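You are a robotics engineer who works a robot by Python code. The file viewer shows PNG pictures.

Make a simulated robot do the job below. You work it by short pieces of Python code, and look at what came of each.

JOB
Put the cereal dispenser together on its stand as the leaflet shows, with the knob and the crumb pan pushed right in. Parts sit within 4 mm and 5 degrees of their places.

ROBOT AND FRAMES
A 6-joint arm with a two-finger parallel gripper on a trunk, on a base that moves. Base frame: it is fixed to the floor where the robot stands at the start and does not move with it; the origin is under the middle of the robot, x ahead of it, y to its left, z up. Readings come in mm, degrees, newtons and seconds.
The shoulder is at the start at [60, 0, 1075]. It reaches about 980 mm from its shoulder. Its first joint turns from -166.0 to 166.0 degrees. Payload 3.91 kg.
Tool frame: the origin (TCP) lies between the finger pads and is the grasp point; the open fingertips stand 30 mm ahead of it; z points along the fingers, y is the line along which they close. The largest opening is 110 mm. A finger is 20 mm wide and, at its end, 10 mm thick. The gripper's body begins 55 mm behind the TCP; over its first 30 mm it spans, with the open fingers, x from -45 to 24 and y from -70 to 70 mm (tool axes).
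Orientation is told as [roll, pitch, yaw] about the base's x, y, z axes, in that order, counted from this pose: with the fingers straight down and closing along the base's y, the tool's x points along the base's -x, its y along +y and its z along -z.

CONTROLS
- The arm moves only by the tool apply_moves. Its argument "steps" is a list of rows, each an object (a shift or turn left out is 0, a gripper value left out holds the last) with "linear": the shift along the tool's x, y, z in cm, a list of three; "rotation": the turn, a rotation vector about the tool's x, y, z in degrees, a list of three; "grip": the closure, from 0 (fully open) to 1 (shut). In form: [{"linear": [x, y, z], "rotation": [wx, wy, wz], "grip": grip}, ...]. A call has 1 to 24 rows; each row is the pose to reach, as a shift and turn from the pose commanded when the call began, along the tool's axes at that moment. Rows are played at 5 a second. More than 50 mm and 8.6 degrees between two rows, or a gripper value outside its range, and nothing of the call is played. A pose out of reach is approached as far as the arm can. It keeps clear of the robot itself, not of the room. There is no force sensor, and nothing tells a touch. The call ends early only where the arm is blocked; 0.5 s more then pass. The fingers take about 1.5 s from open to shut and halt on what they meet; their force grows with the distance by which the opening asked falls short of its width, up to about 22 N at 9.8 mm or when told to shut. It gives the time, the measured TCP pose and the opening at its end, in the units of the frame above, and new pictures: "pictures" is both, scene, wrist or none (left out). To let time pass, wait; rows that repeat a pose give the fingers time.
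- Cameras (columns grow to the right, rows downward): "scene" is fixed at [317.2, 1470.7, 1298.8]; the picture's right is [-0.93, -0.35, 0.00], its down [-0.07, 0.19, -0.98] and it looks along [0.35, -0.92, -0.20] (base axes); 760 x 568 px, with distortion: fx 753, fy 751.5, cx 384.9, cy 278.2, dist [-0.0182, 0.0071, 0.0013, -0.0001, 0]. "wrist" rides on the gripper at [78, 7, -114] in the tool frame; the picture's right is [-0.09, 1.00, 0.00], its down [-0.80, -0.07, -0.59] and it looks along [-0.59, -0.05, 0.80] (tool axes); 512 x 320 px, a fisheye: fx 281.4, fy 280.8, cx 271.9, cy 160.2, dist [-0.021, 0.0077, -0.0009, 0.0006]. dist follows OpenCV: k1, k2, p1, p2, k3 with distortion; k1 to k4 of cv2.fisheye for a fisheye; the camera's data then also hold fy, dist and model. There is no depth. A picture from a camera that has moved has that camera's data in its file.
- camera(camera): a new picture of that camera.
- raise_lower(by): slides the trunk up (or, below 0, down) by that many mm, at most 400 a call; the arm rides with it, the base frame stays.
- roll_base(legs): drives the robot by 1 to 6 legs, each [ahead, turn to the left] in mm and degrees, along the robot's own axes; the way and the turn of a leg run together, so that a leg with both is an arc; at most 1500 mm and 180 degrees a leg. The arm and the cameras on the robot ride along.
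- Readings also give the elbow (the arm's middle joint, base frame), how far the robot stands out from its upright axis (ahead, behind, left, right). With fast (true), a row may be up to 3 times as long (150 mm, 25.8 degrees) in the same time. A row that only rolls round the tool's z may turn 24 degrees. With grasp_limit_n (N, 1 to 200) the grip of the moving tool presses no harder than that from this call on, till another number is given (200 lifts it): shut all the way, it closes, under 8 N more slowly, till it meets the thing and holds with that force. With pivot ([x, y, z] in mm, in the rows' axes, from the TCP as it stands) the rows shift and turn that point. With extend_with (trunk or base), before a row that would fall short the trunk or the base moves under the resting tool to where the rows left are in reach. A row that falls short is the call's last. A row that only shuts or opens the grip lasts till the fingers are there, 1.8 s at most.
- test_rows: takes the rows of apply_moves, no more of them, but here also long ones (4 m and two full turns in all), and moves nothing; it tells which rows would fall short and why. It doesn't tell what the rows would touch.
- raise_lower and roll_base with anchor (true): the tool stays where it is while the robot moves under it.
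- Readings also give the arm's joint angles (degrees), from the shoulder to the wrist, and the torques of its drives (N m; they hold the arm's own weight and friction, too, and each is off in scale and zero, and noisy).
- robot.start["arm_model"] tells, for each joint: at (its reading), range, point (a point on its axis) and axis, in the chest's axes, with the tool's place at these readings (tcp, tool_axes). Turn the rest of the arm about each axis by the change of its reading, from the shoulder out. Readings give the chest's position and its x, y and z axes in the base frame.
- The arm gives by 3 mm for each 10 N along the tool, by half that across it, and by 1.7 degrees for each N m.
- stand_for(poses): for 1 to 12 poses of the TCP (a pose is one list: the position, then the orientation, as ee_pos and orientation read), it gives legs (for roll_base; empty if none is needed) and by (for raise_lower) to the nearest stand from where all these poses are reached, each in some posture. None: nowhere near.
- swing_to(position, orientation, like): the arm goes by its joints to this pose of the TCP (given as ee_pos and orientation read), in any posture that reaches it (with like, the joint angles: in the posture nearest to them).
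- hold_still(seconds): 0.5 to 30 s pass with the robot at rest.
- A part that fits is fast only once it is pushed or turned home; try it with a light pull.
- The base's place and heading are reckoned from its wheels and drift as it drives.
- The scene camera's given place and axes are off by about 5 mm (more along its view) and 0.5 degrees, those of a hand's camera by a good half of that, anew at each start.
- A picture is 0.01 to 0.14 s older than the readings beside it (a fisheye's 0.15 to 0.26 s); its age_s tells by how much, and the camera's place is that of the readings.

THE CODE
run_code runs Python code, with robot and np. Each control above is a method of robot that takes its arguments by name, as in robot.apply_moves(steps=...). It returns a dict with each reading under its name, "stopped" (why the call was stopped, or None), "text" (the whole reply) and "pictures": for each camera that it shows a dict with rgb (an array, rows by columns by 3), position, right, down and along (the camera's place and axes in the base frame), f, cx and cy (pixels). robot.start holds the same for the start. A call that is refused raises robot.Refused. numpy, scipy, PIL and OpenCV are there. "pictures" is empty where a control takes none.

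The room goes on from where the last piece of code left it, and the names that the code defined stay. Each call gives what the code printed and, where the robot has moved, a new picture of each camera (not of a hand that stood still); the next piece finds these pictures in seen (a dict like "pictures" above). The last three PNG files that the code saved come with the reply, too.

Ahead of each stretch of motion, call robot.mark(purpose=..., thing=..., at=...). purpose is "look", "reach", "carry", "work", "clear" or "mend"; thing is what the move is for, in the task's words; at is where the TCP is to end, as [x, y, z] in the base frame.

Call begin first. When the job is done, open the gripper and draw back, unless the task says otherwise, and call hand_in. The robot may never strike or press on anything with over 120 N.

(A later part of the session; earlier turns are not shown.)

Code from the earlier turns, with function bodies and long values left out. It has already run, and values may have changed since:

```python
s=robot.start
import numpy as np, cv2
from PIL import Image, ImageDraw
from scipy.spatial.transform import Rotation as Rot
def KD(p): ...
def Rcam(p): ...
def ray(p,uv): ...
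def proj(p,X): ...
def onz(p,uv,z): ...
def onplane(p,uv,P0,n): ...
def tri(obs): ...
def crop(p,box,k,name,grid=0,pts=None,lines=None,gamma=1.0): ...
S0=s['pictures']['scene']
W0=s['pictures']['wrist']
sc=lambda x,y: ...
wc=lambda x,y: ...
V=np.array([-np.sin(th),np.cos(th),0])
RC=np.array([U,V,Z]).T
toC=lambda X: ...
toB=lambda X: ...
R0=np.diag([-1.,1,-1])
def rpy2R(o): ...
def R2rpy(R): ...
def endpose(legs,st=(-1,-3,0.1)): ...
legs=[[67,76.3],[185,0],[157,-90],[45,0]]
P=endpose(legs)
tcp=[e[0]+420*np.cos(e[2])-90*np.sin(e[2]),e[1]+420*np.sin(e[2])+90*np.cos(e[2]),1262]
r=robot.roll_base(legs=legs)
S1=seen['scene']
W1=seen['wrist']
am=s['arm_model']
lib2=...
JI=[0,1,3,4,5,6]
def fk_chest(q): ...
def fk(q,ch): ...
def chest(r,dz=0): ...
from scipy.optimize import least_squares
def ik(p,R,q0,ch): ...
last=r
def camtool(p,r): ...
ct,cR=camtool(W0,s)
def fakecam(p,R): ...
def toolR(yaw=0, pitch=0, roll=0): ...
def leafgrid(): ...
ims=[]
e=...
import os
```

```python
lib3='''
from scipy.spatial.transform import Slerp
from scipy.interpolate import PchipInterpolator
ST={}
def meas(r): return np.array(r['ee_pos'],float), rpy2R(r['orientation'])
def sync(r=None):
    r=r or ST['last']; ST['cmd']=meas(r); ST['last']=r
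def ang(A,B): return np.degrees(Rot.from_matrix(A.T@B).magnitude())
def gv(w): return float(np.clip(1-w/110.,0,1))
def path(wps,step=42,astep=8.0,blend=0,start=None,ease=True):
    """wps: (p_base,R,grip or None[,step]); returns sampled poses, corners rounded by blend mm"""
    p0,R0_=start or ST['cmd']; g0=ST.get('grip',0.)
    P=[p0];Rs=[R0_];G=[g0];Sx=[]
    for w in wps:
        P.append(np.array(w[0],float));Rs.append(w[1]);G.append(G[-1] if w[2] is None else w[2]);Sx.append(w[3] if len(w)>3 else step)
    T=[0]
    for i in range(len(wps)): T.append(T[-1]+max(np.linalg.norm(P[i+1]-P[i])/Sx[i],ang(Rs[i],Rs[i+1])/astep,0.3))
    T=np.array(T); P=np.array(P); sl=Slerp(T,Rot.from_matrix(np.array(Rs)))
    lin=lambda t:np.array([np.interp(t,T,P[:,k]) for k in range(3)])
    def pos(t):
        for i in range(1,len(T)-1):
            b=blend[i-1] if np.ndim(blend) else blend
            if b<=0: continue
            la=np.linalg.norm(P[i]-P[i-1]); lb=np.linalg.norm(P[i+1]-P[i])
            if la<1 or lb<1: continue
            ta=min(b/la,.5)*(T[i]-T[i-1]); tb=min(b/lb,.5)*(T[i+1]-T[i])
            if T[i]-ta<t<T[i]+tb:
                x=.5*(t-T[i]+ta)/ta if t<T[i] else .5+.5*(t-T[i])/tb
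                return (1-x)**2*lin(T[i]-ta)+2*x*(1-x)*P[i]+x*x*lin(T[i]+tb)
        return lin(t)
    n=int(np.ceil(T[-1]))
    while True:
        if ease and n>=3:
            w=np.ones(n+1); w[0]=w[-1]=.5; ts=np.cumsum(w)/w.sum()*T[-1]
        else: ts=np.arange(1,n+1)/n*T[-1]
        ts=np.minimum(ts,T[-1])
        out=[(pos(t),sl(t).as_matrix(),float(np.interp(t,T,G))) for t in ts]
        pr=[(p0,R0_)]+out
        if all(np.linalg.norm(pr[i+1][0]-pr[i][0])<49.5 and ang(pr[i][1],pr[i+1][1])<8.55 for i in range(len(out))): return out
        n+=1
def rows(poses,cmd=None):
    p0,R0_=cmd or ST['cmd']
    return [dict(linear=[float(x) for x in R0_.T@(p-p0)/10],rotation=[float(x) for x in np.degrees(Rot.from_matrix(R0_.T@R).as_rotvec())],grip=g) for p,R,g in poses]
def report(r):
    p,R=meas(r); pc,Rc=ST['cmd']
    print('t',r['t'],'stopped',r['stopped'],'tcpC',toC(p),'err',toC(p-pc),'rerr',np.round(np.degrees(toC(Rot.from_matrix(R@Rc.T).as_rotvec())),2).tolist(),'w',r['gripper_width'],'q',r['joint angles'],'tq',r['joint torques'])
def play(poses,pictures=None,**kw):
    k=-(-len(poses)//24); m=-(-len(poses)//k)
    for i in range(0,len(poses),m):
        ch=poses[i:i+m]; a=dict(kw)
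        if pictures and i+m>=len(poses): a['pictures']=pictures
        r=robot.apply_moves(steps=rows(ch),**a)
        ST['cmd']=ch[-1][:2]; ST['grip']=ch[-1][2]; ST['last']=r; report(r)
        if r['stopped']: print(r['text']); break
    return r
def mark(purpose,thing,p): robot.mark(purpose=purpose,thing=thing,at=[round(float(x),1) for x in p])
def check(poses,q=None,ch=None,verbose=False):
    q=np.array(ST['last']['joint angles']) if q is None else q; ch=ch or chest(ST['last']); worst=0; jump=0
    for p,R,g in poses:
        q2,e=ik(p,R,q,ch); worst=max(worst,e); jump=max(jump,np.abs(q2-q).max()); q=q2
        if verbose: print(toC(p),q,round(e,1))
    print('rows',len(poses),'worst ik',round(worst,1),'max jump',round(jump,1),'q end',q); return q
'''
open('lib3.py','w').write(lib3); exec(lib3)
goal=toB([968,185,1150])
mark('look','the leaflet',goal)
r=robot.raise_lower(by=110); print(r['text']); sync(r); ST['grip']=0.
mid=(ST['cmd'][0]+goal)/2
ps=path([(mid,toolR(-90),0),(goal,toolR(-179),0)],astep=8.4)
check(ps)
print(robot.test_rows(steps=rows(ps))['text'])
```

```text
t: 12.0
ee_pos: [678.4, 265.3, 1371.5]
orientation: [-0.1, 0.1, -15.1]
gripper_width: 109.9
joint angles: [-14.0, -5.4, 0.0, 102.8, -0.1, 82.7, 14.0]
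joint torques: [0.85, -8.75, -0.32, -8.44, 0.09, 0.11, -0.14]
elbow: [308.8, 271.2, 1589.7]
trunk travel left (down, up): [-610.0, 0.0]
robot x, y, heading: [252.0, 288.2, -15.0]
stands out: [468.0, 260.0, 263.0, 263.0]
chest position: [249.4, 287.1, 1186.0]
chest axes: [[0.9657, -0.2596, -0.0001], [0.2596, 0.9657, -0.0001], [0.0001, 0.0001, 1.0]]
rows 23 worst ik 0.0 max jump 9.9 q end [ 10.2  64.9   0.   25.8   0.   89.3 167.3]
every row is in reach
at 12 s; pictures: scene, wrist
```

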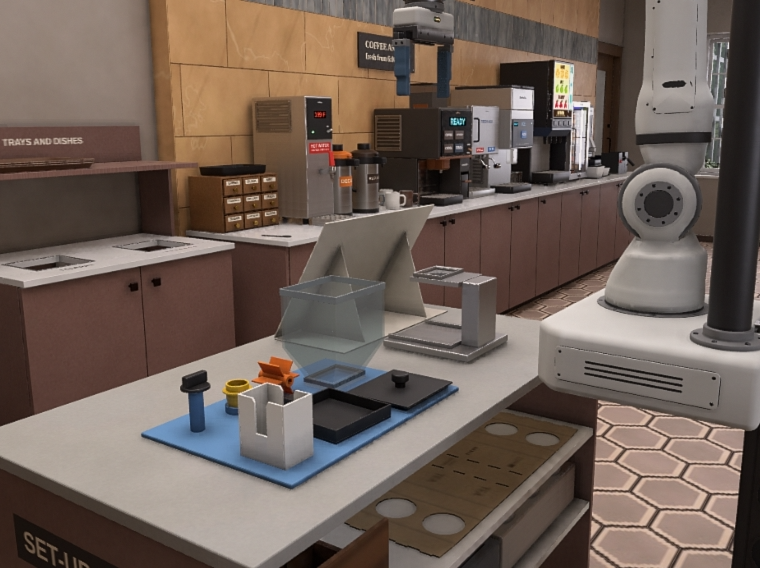

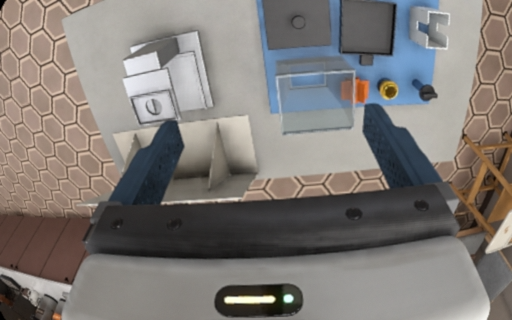

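```python
PIC={'W0':(W0,s),'W1':(W1,last),'W2':(seen['wrist'],r)}; SC={'S0':(S0,s),'S1':(S1,last),'S2':(seen['scene'],r)}
def keep(n,r):
    pw=r['pictures'].get('wrist') or robot.camera(camera='wrist')['pictures']['wrist']
    PIC['W'+n]=(pw,r)
    if 'scene' in r['pictures']: SC['S'+n]=(r['pictures']['scene'],r)
    return pw
r=play(ps[:14],pictures='both'); W3=keep('3',r)
r=play(ps[14:],pictures='both'); W4=keep('4',r)
crop(W3,(100,0,420,200),4,'a.png')
Image.fromarray(W4['rgb'][::-1,::-1]).resize((1536,960),Image.BICUBIC).save('b.png')
```

```text
t 15.3 stopped None tcpC [ 825.2  272.3 1237.4] err [ 0.2 -2.3  2.1] rerr [0.37, -0.14, -0.18] w 109.9 q [4.8, 29.3, 0.0, 77.8, 0.3, 72.9, 104.2] tq [0.21, -19.85, -0.32, -8.05, 0.04, -0.06, -0.15]
t 17.5 stopped None tcpC [ 968.9  184.1 1150.8] err [ 0.9 -0.9  0.8] rerr [-0.1, 0.2, 0.0] w 109.9 q [10.3, 65.7, 0.0, 23.7, -0.2, 90.6, 167.3] tq [1.04, -27.54, -0.32, -8.1, 0.01, -0.08, -0.15]
at 17 s; pictures: scene, wrist, a.png, b.png
```

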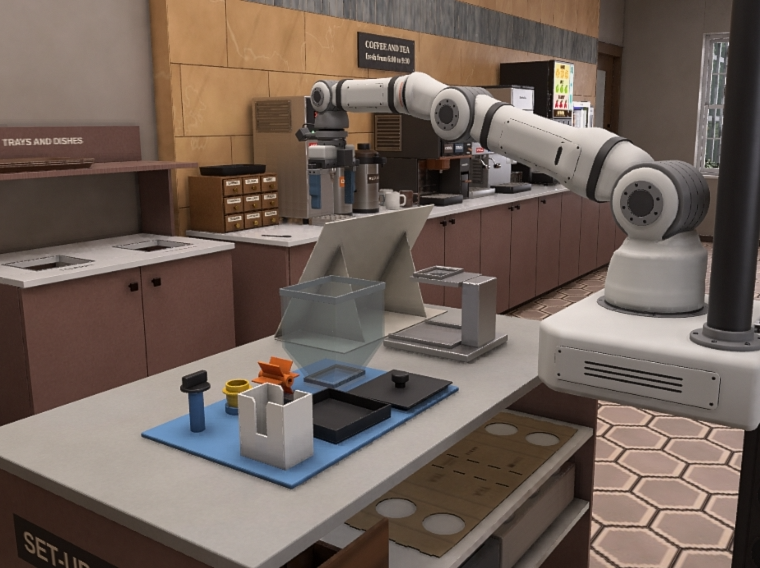

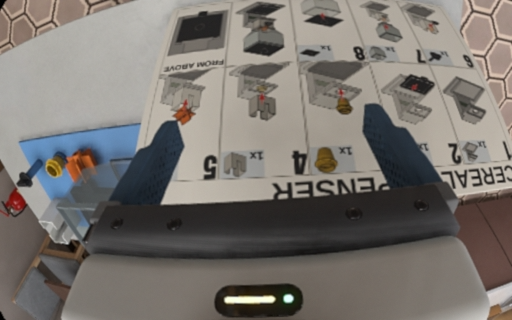

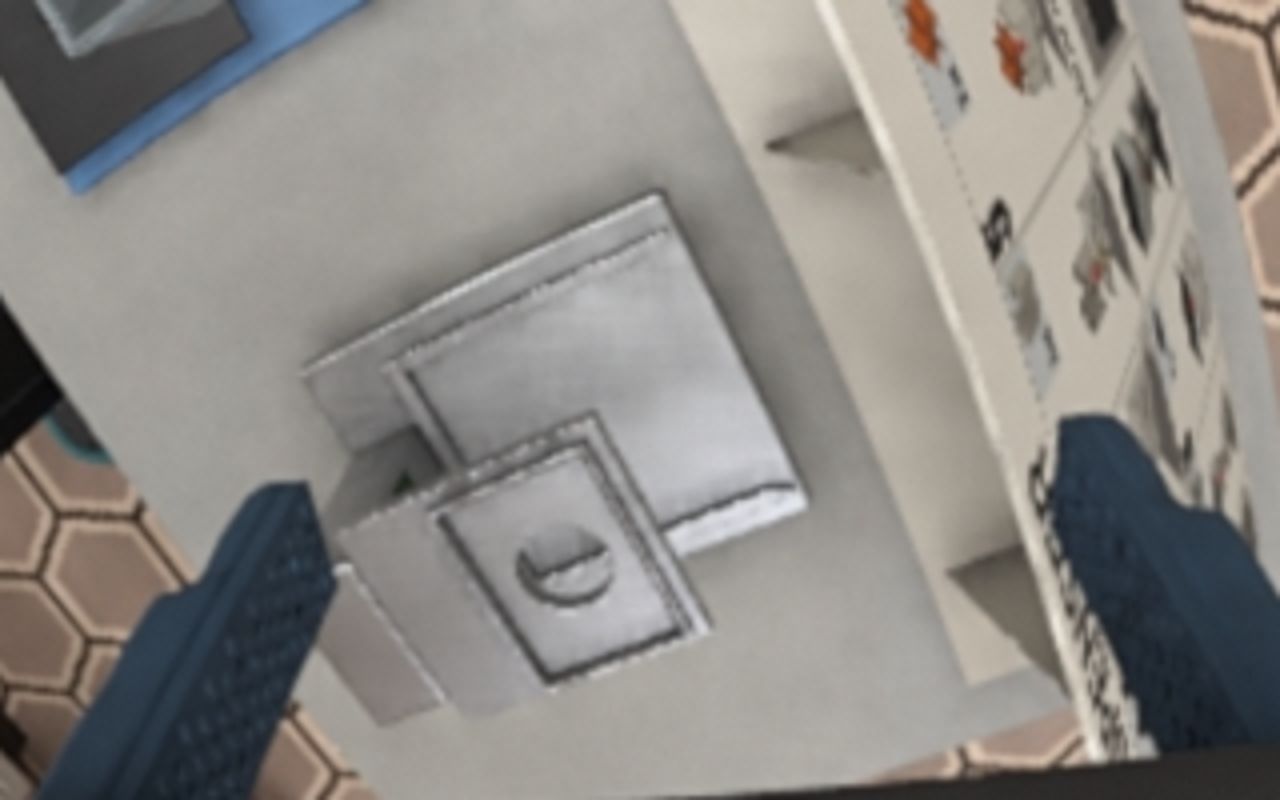

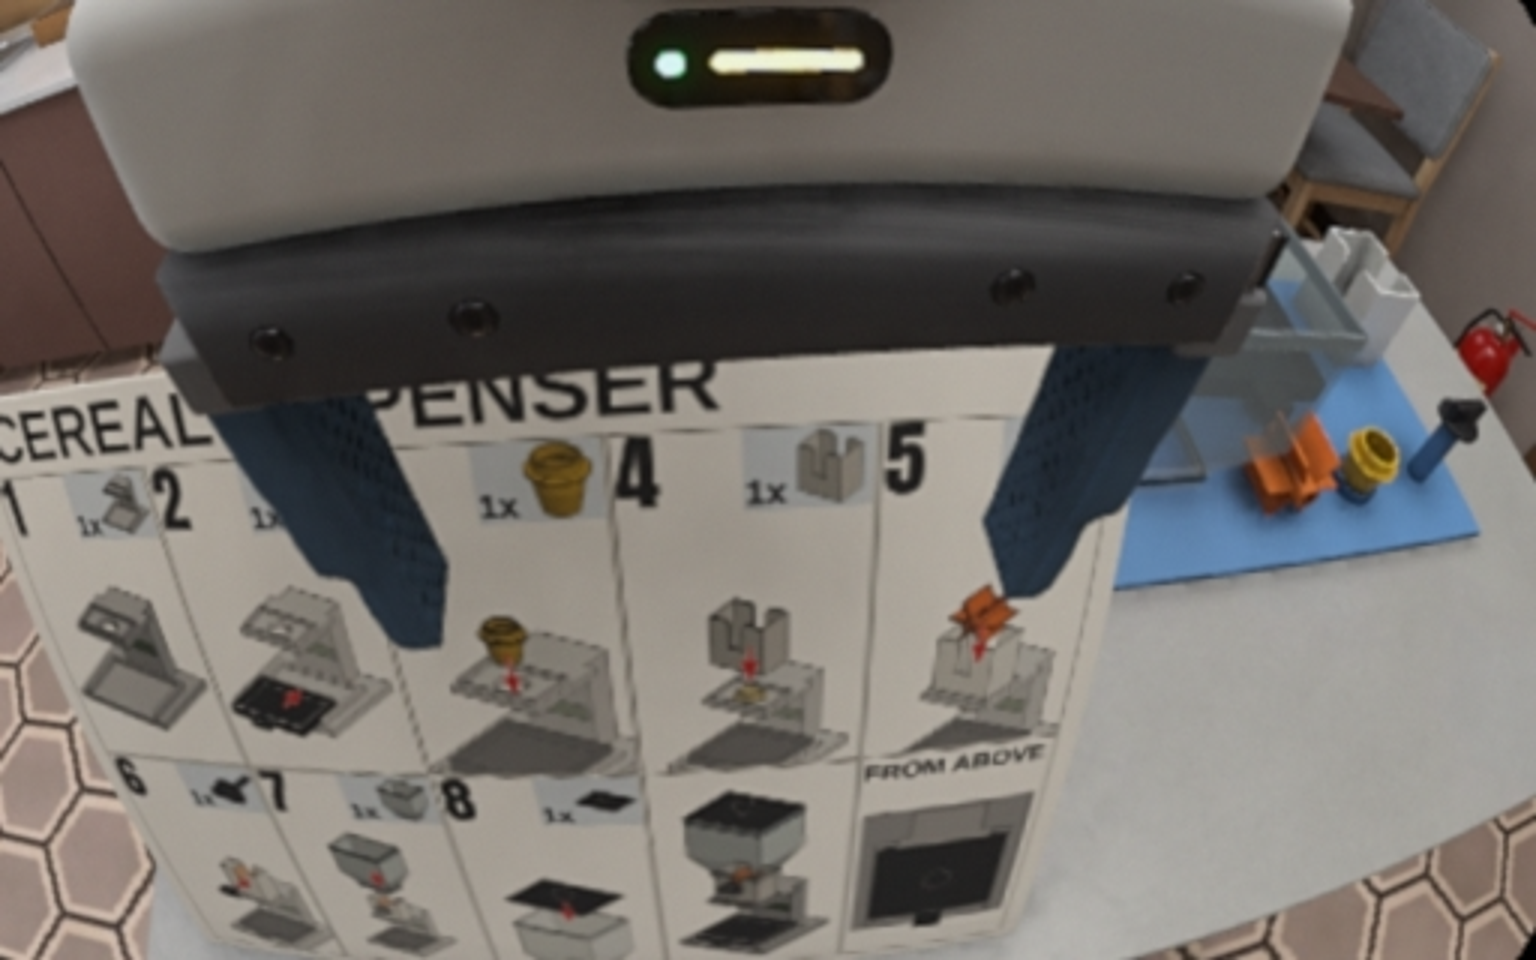

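```python
def rectify(p,O,A,B,a_rng,b_rng,k):
    a=np.arange(a_rng[0],a_rng[1],1/k); b=np.arange(b_rng[0],b_rng[1],1/k)
    X=O+a[None,:,None]*A+b[:,None,None]*B
    uv=proj(p,X.reshape(-1,3)).reshape(len(b),len(a),2).astype(np.float32)
    return cv2.remap(p['rgb'],uv[...,0],uv[...,1],cv2.INTER_LANCZOS4)
W4b=robot.camera(camera='wrist')['pictures']['wrist']; PIC['W4']=(W4b,r)
O=toB([910,-95,1100]); Bd=toB([144,0,-264]); Bd/=np.linalg.norm(Bd)
avg=dict(W4b); avg['rgb']=np.mean([robot.camera(camera='wrist')['pictures']['wrist']['rgb'].astype(float) for i in range(4)],0).astype(np.uint8)
Image.fromarray(rectify(avg,O,V,Bd,(-20,450),(-10,320),3.4)).save('a.png')
Image.fromarray(rectify(avg,O,V,Bd,(160,440),(20,180),6)).save('b.png')
Image.fromarray(rectify(avg,O,V,Bd,(-20,180),(70,320),6)).save('c.png')
```

```text
at 17 s; pictures: a.png, b.png, c.png
```

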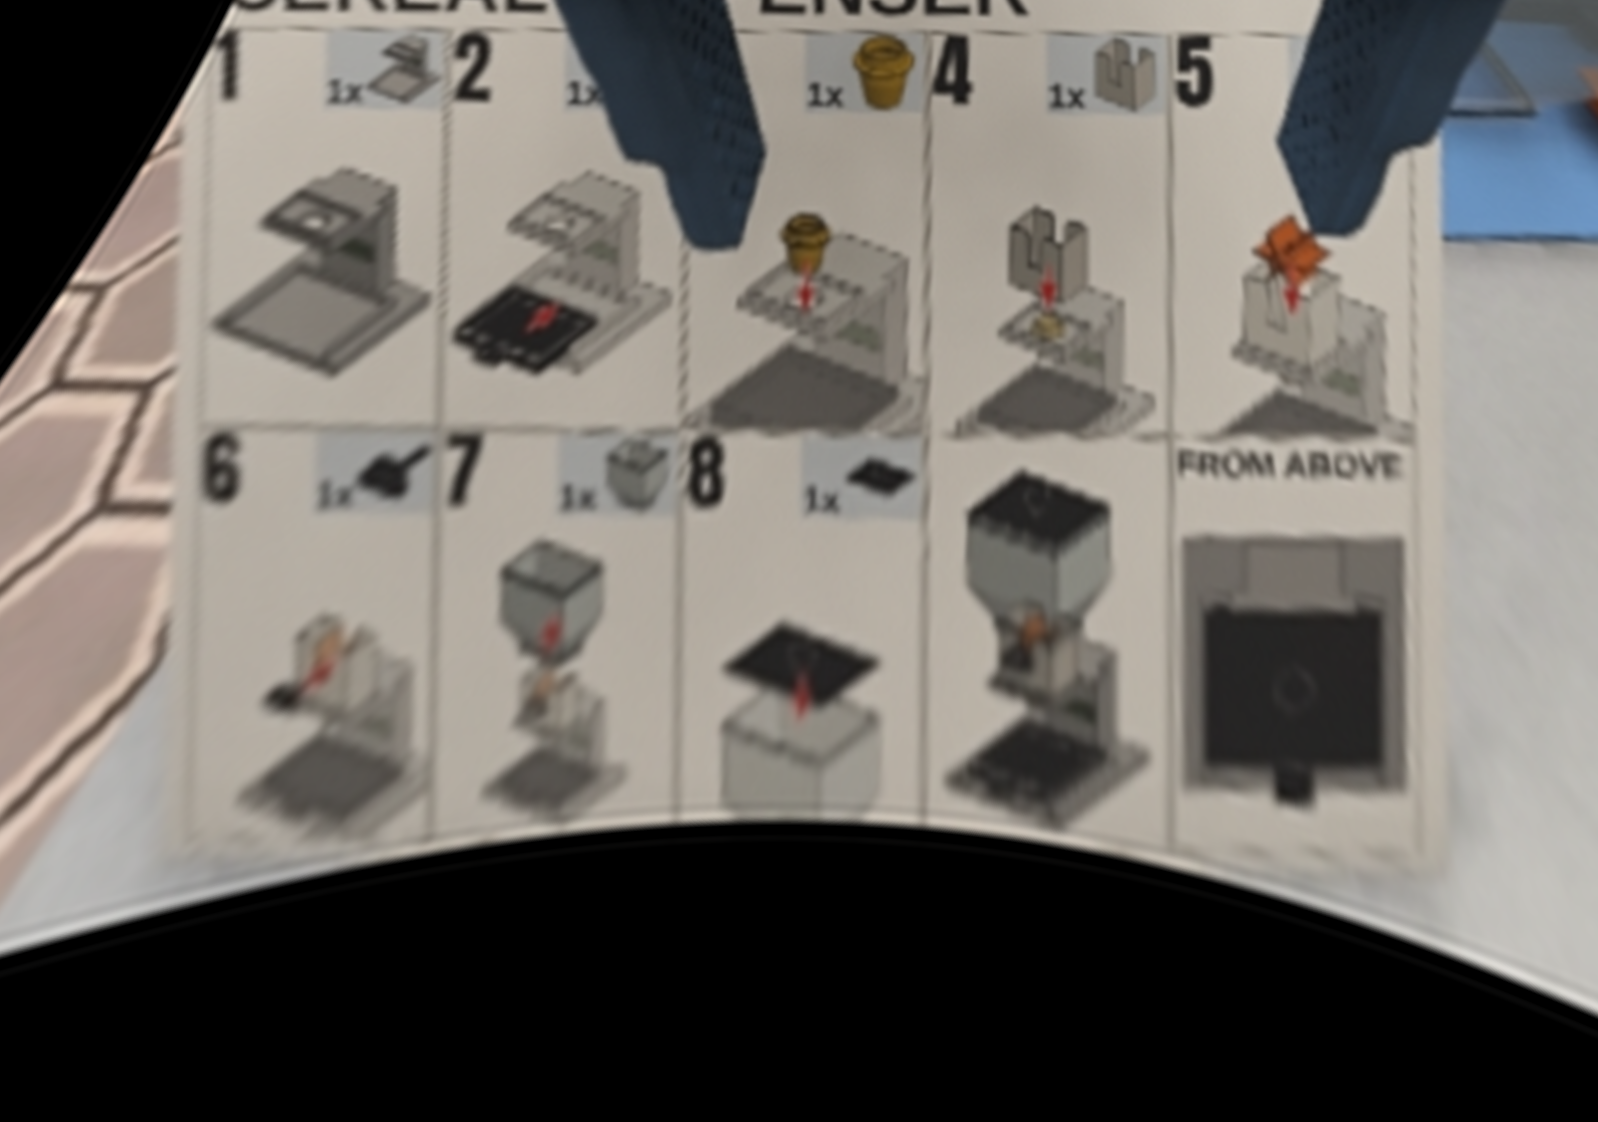

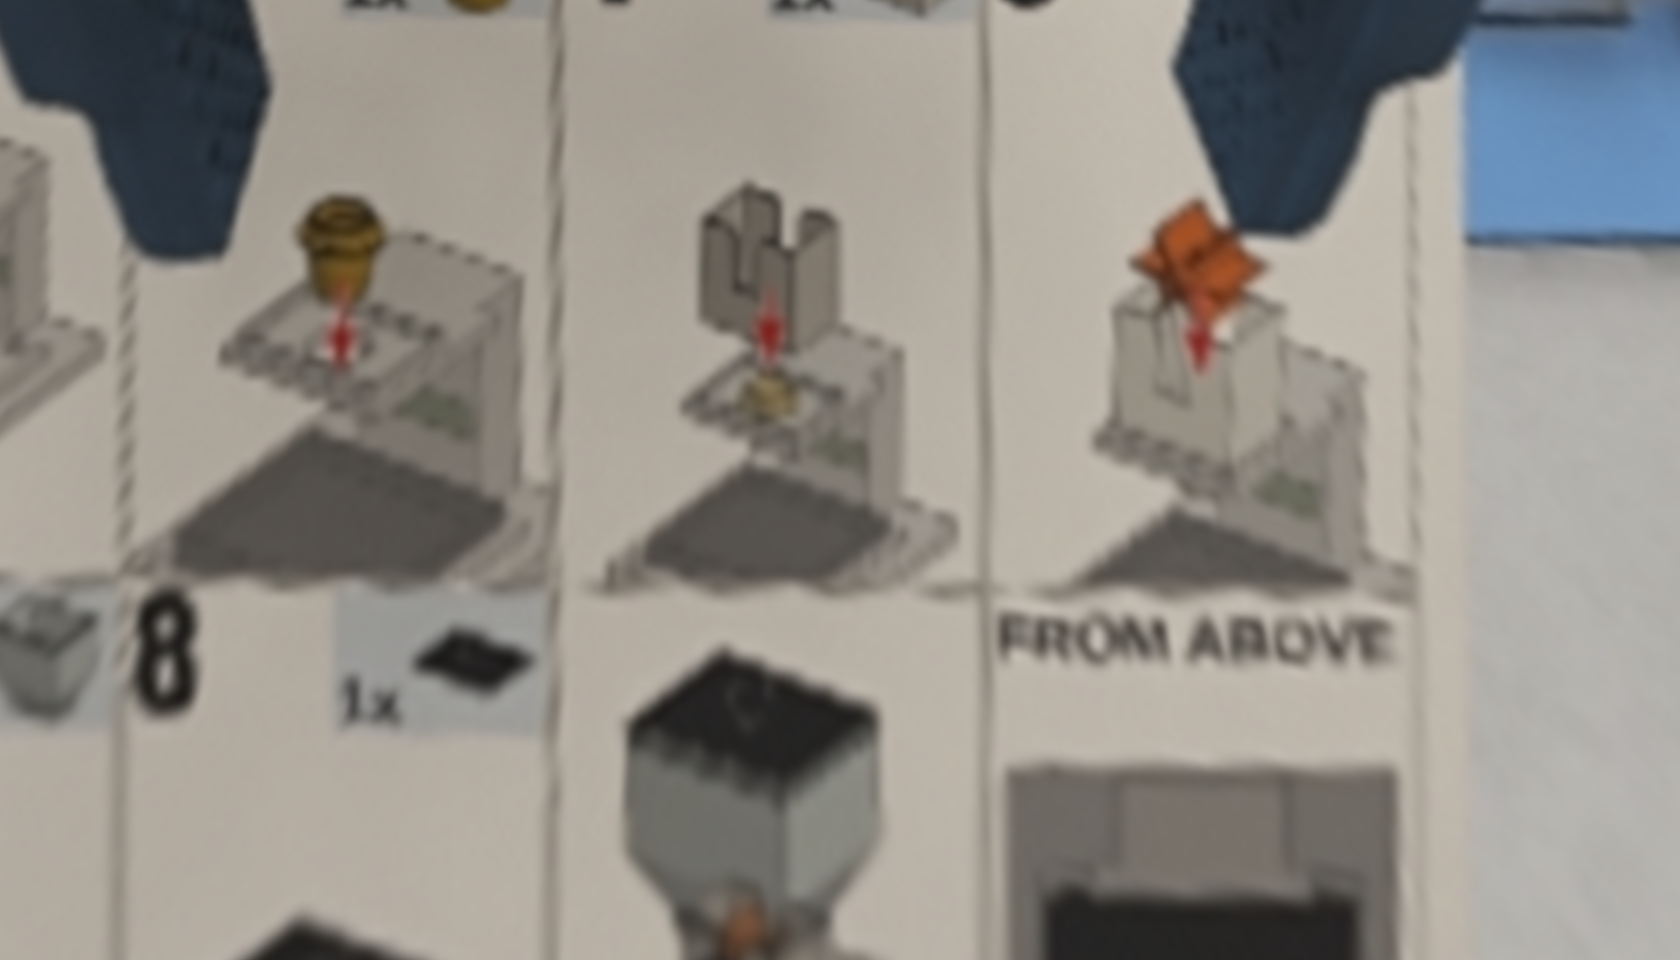

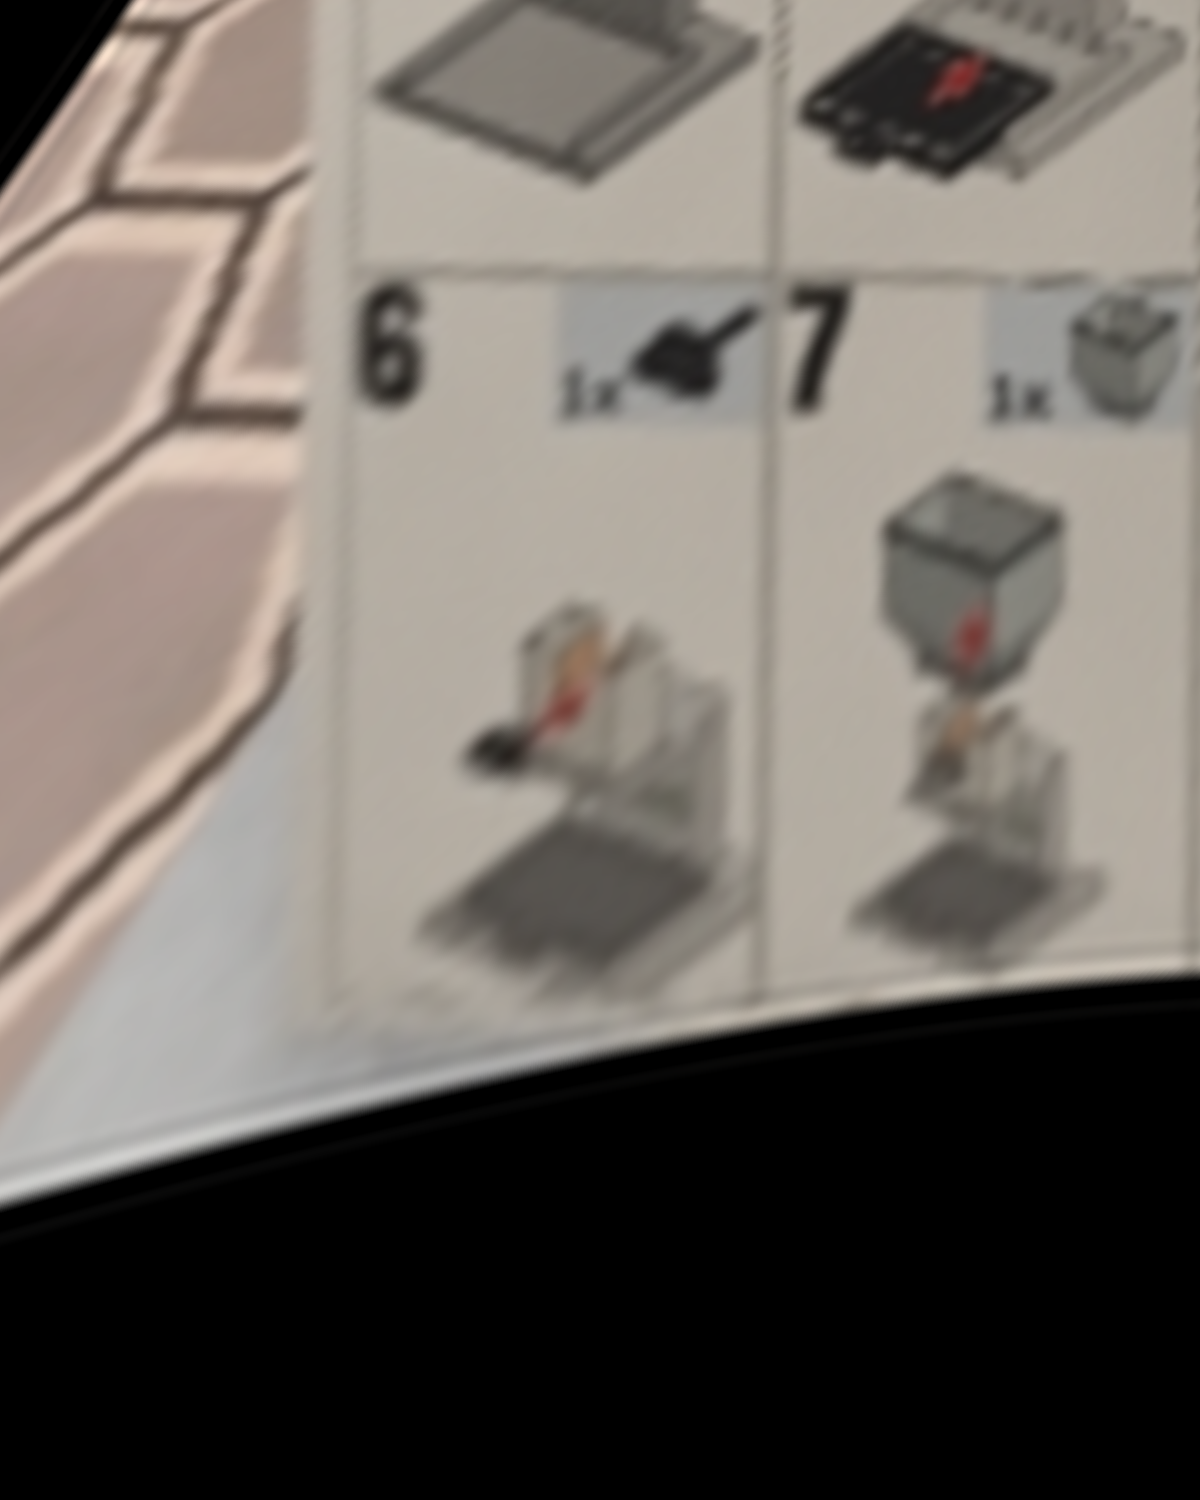

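```python
W2=PIC['W2'][0]; S2=SC['S2'][0]; W4=W4b
Savg=dict(S2); Savg['rgb']=np.mean([x['rgb'].astype(float) for x in (S0,S1,S2,SC['S3'][0],SC['S4'][0])],0).astype(np.uint8)
crop(Savg,(375,255,520,370),10,'a.png',grid=10)
crop(W3,(165,35,315,190),8,'b.png',grid=10)
crop(W2,(105,20,265,150),9,'c.png',grid=10)
```

```text
at 17 s; pictures: a.png, b.png, c.png
```

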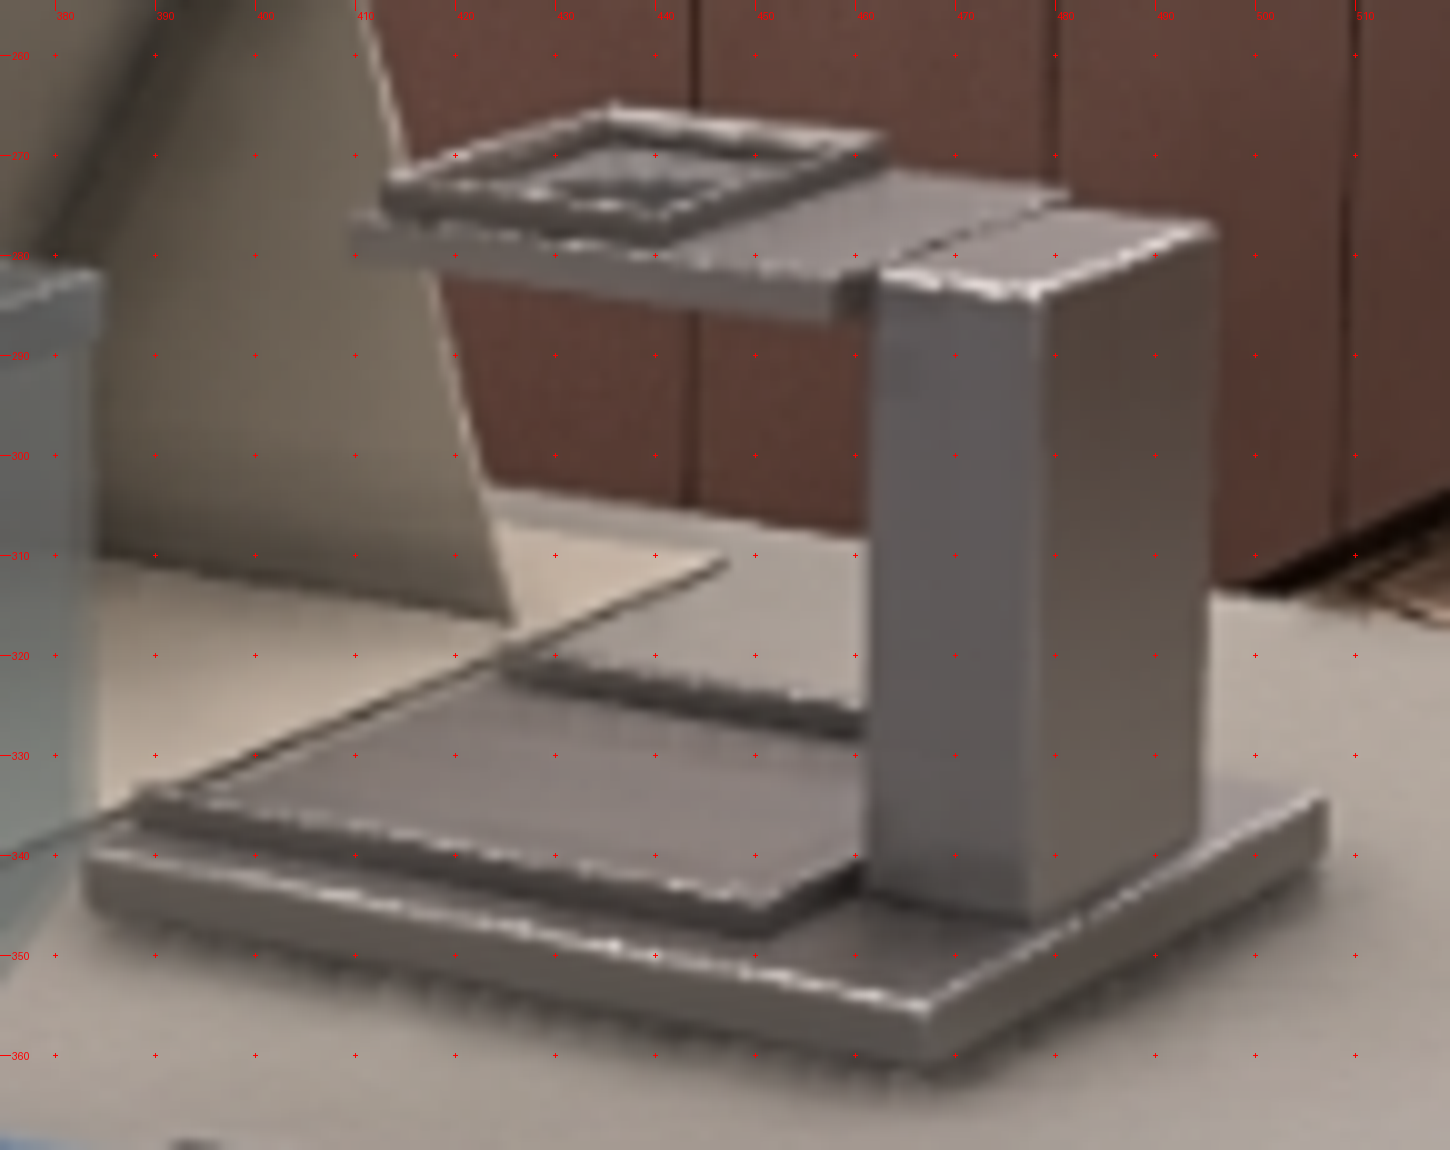

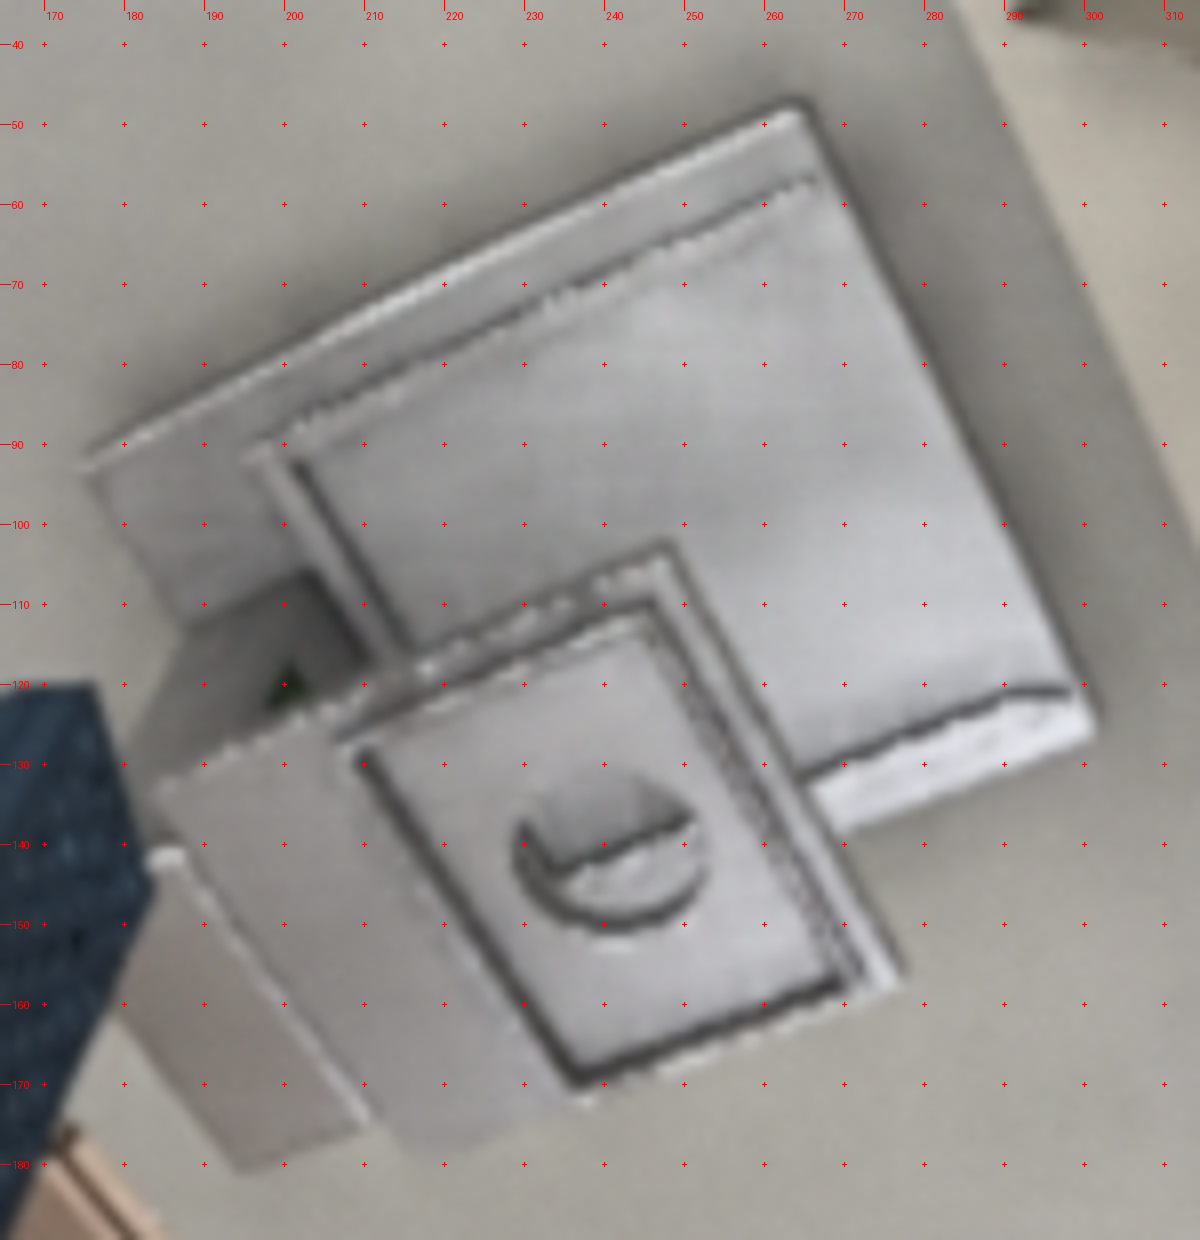

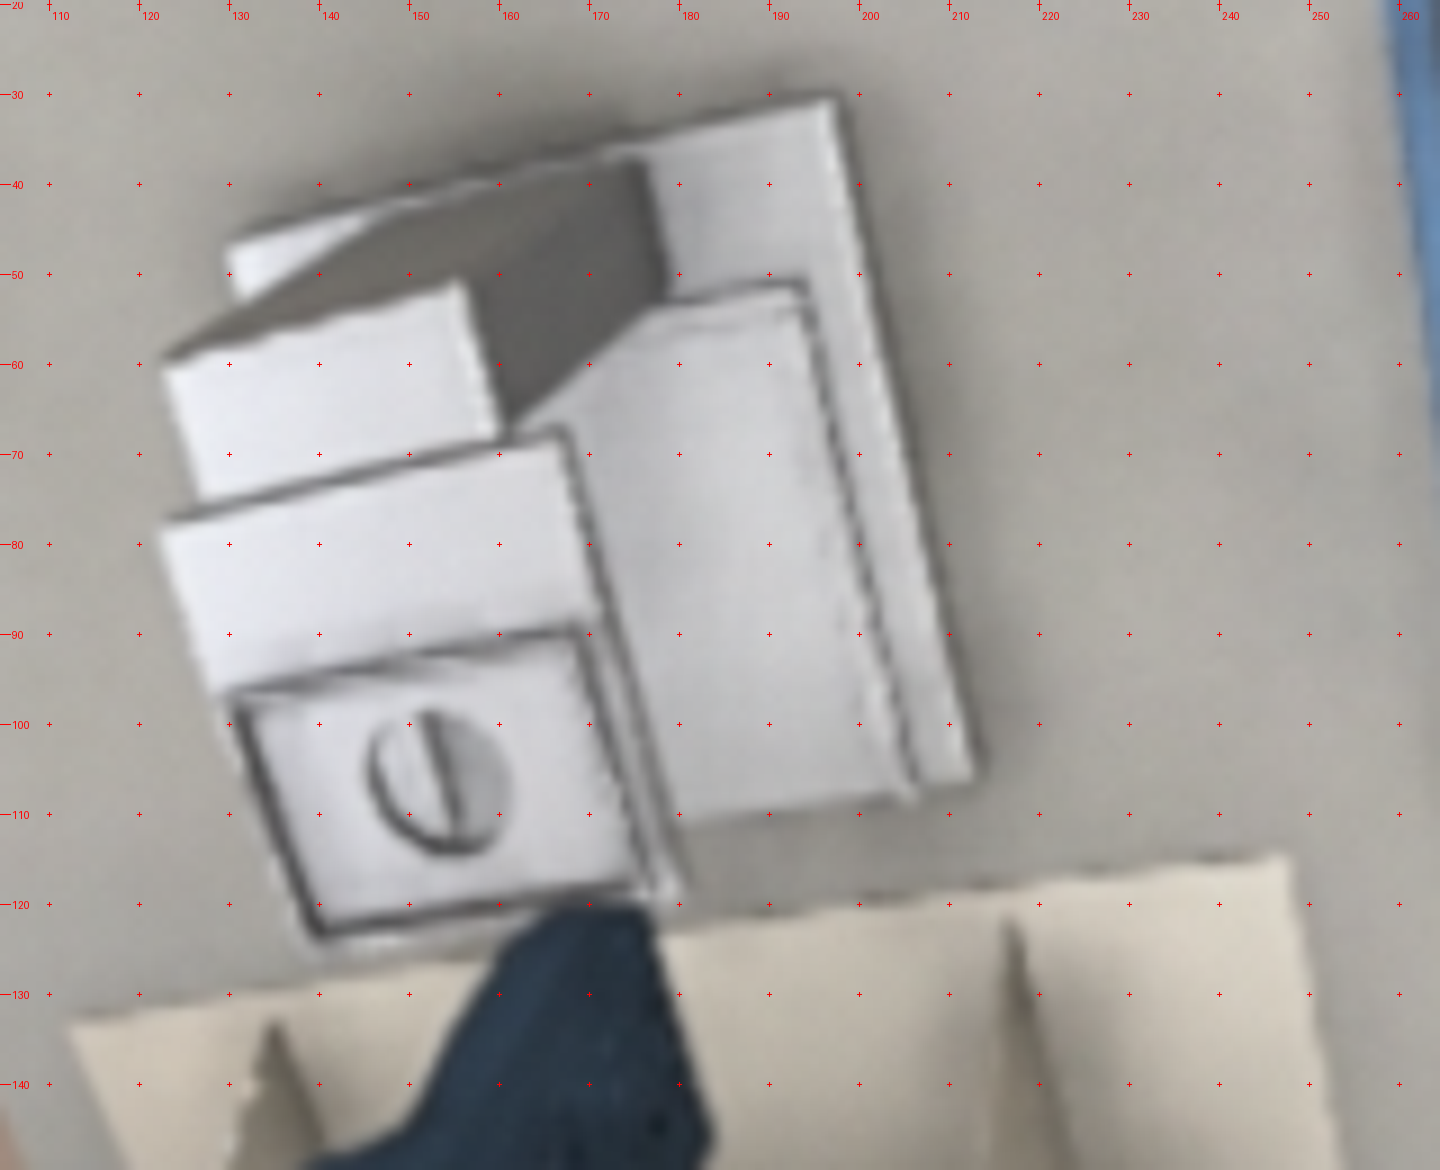

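```python
crop(Savg,(135,345,325,495),8,'a.png',grid=10,gamma=0.75)
crop(Savg,(270,265,465,450),7,'b.png',grid=10,gamma=0.75)
crop(W2,(250,0,460,140),7,'c.png',grid=10,gamma=0.85)
```

```text
at 17 s; pictures: a.png, b.png, c.png
```

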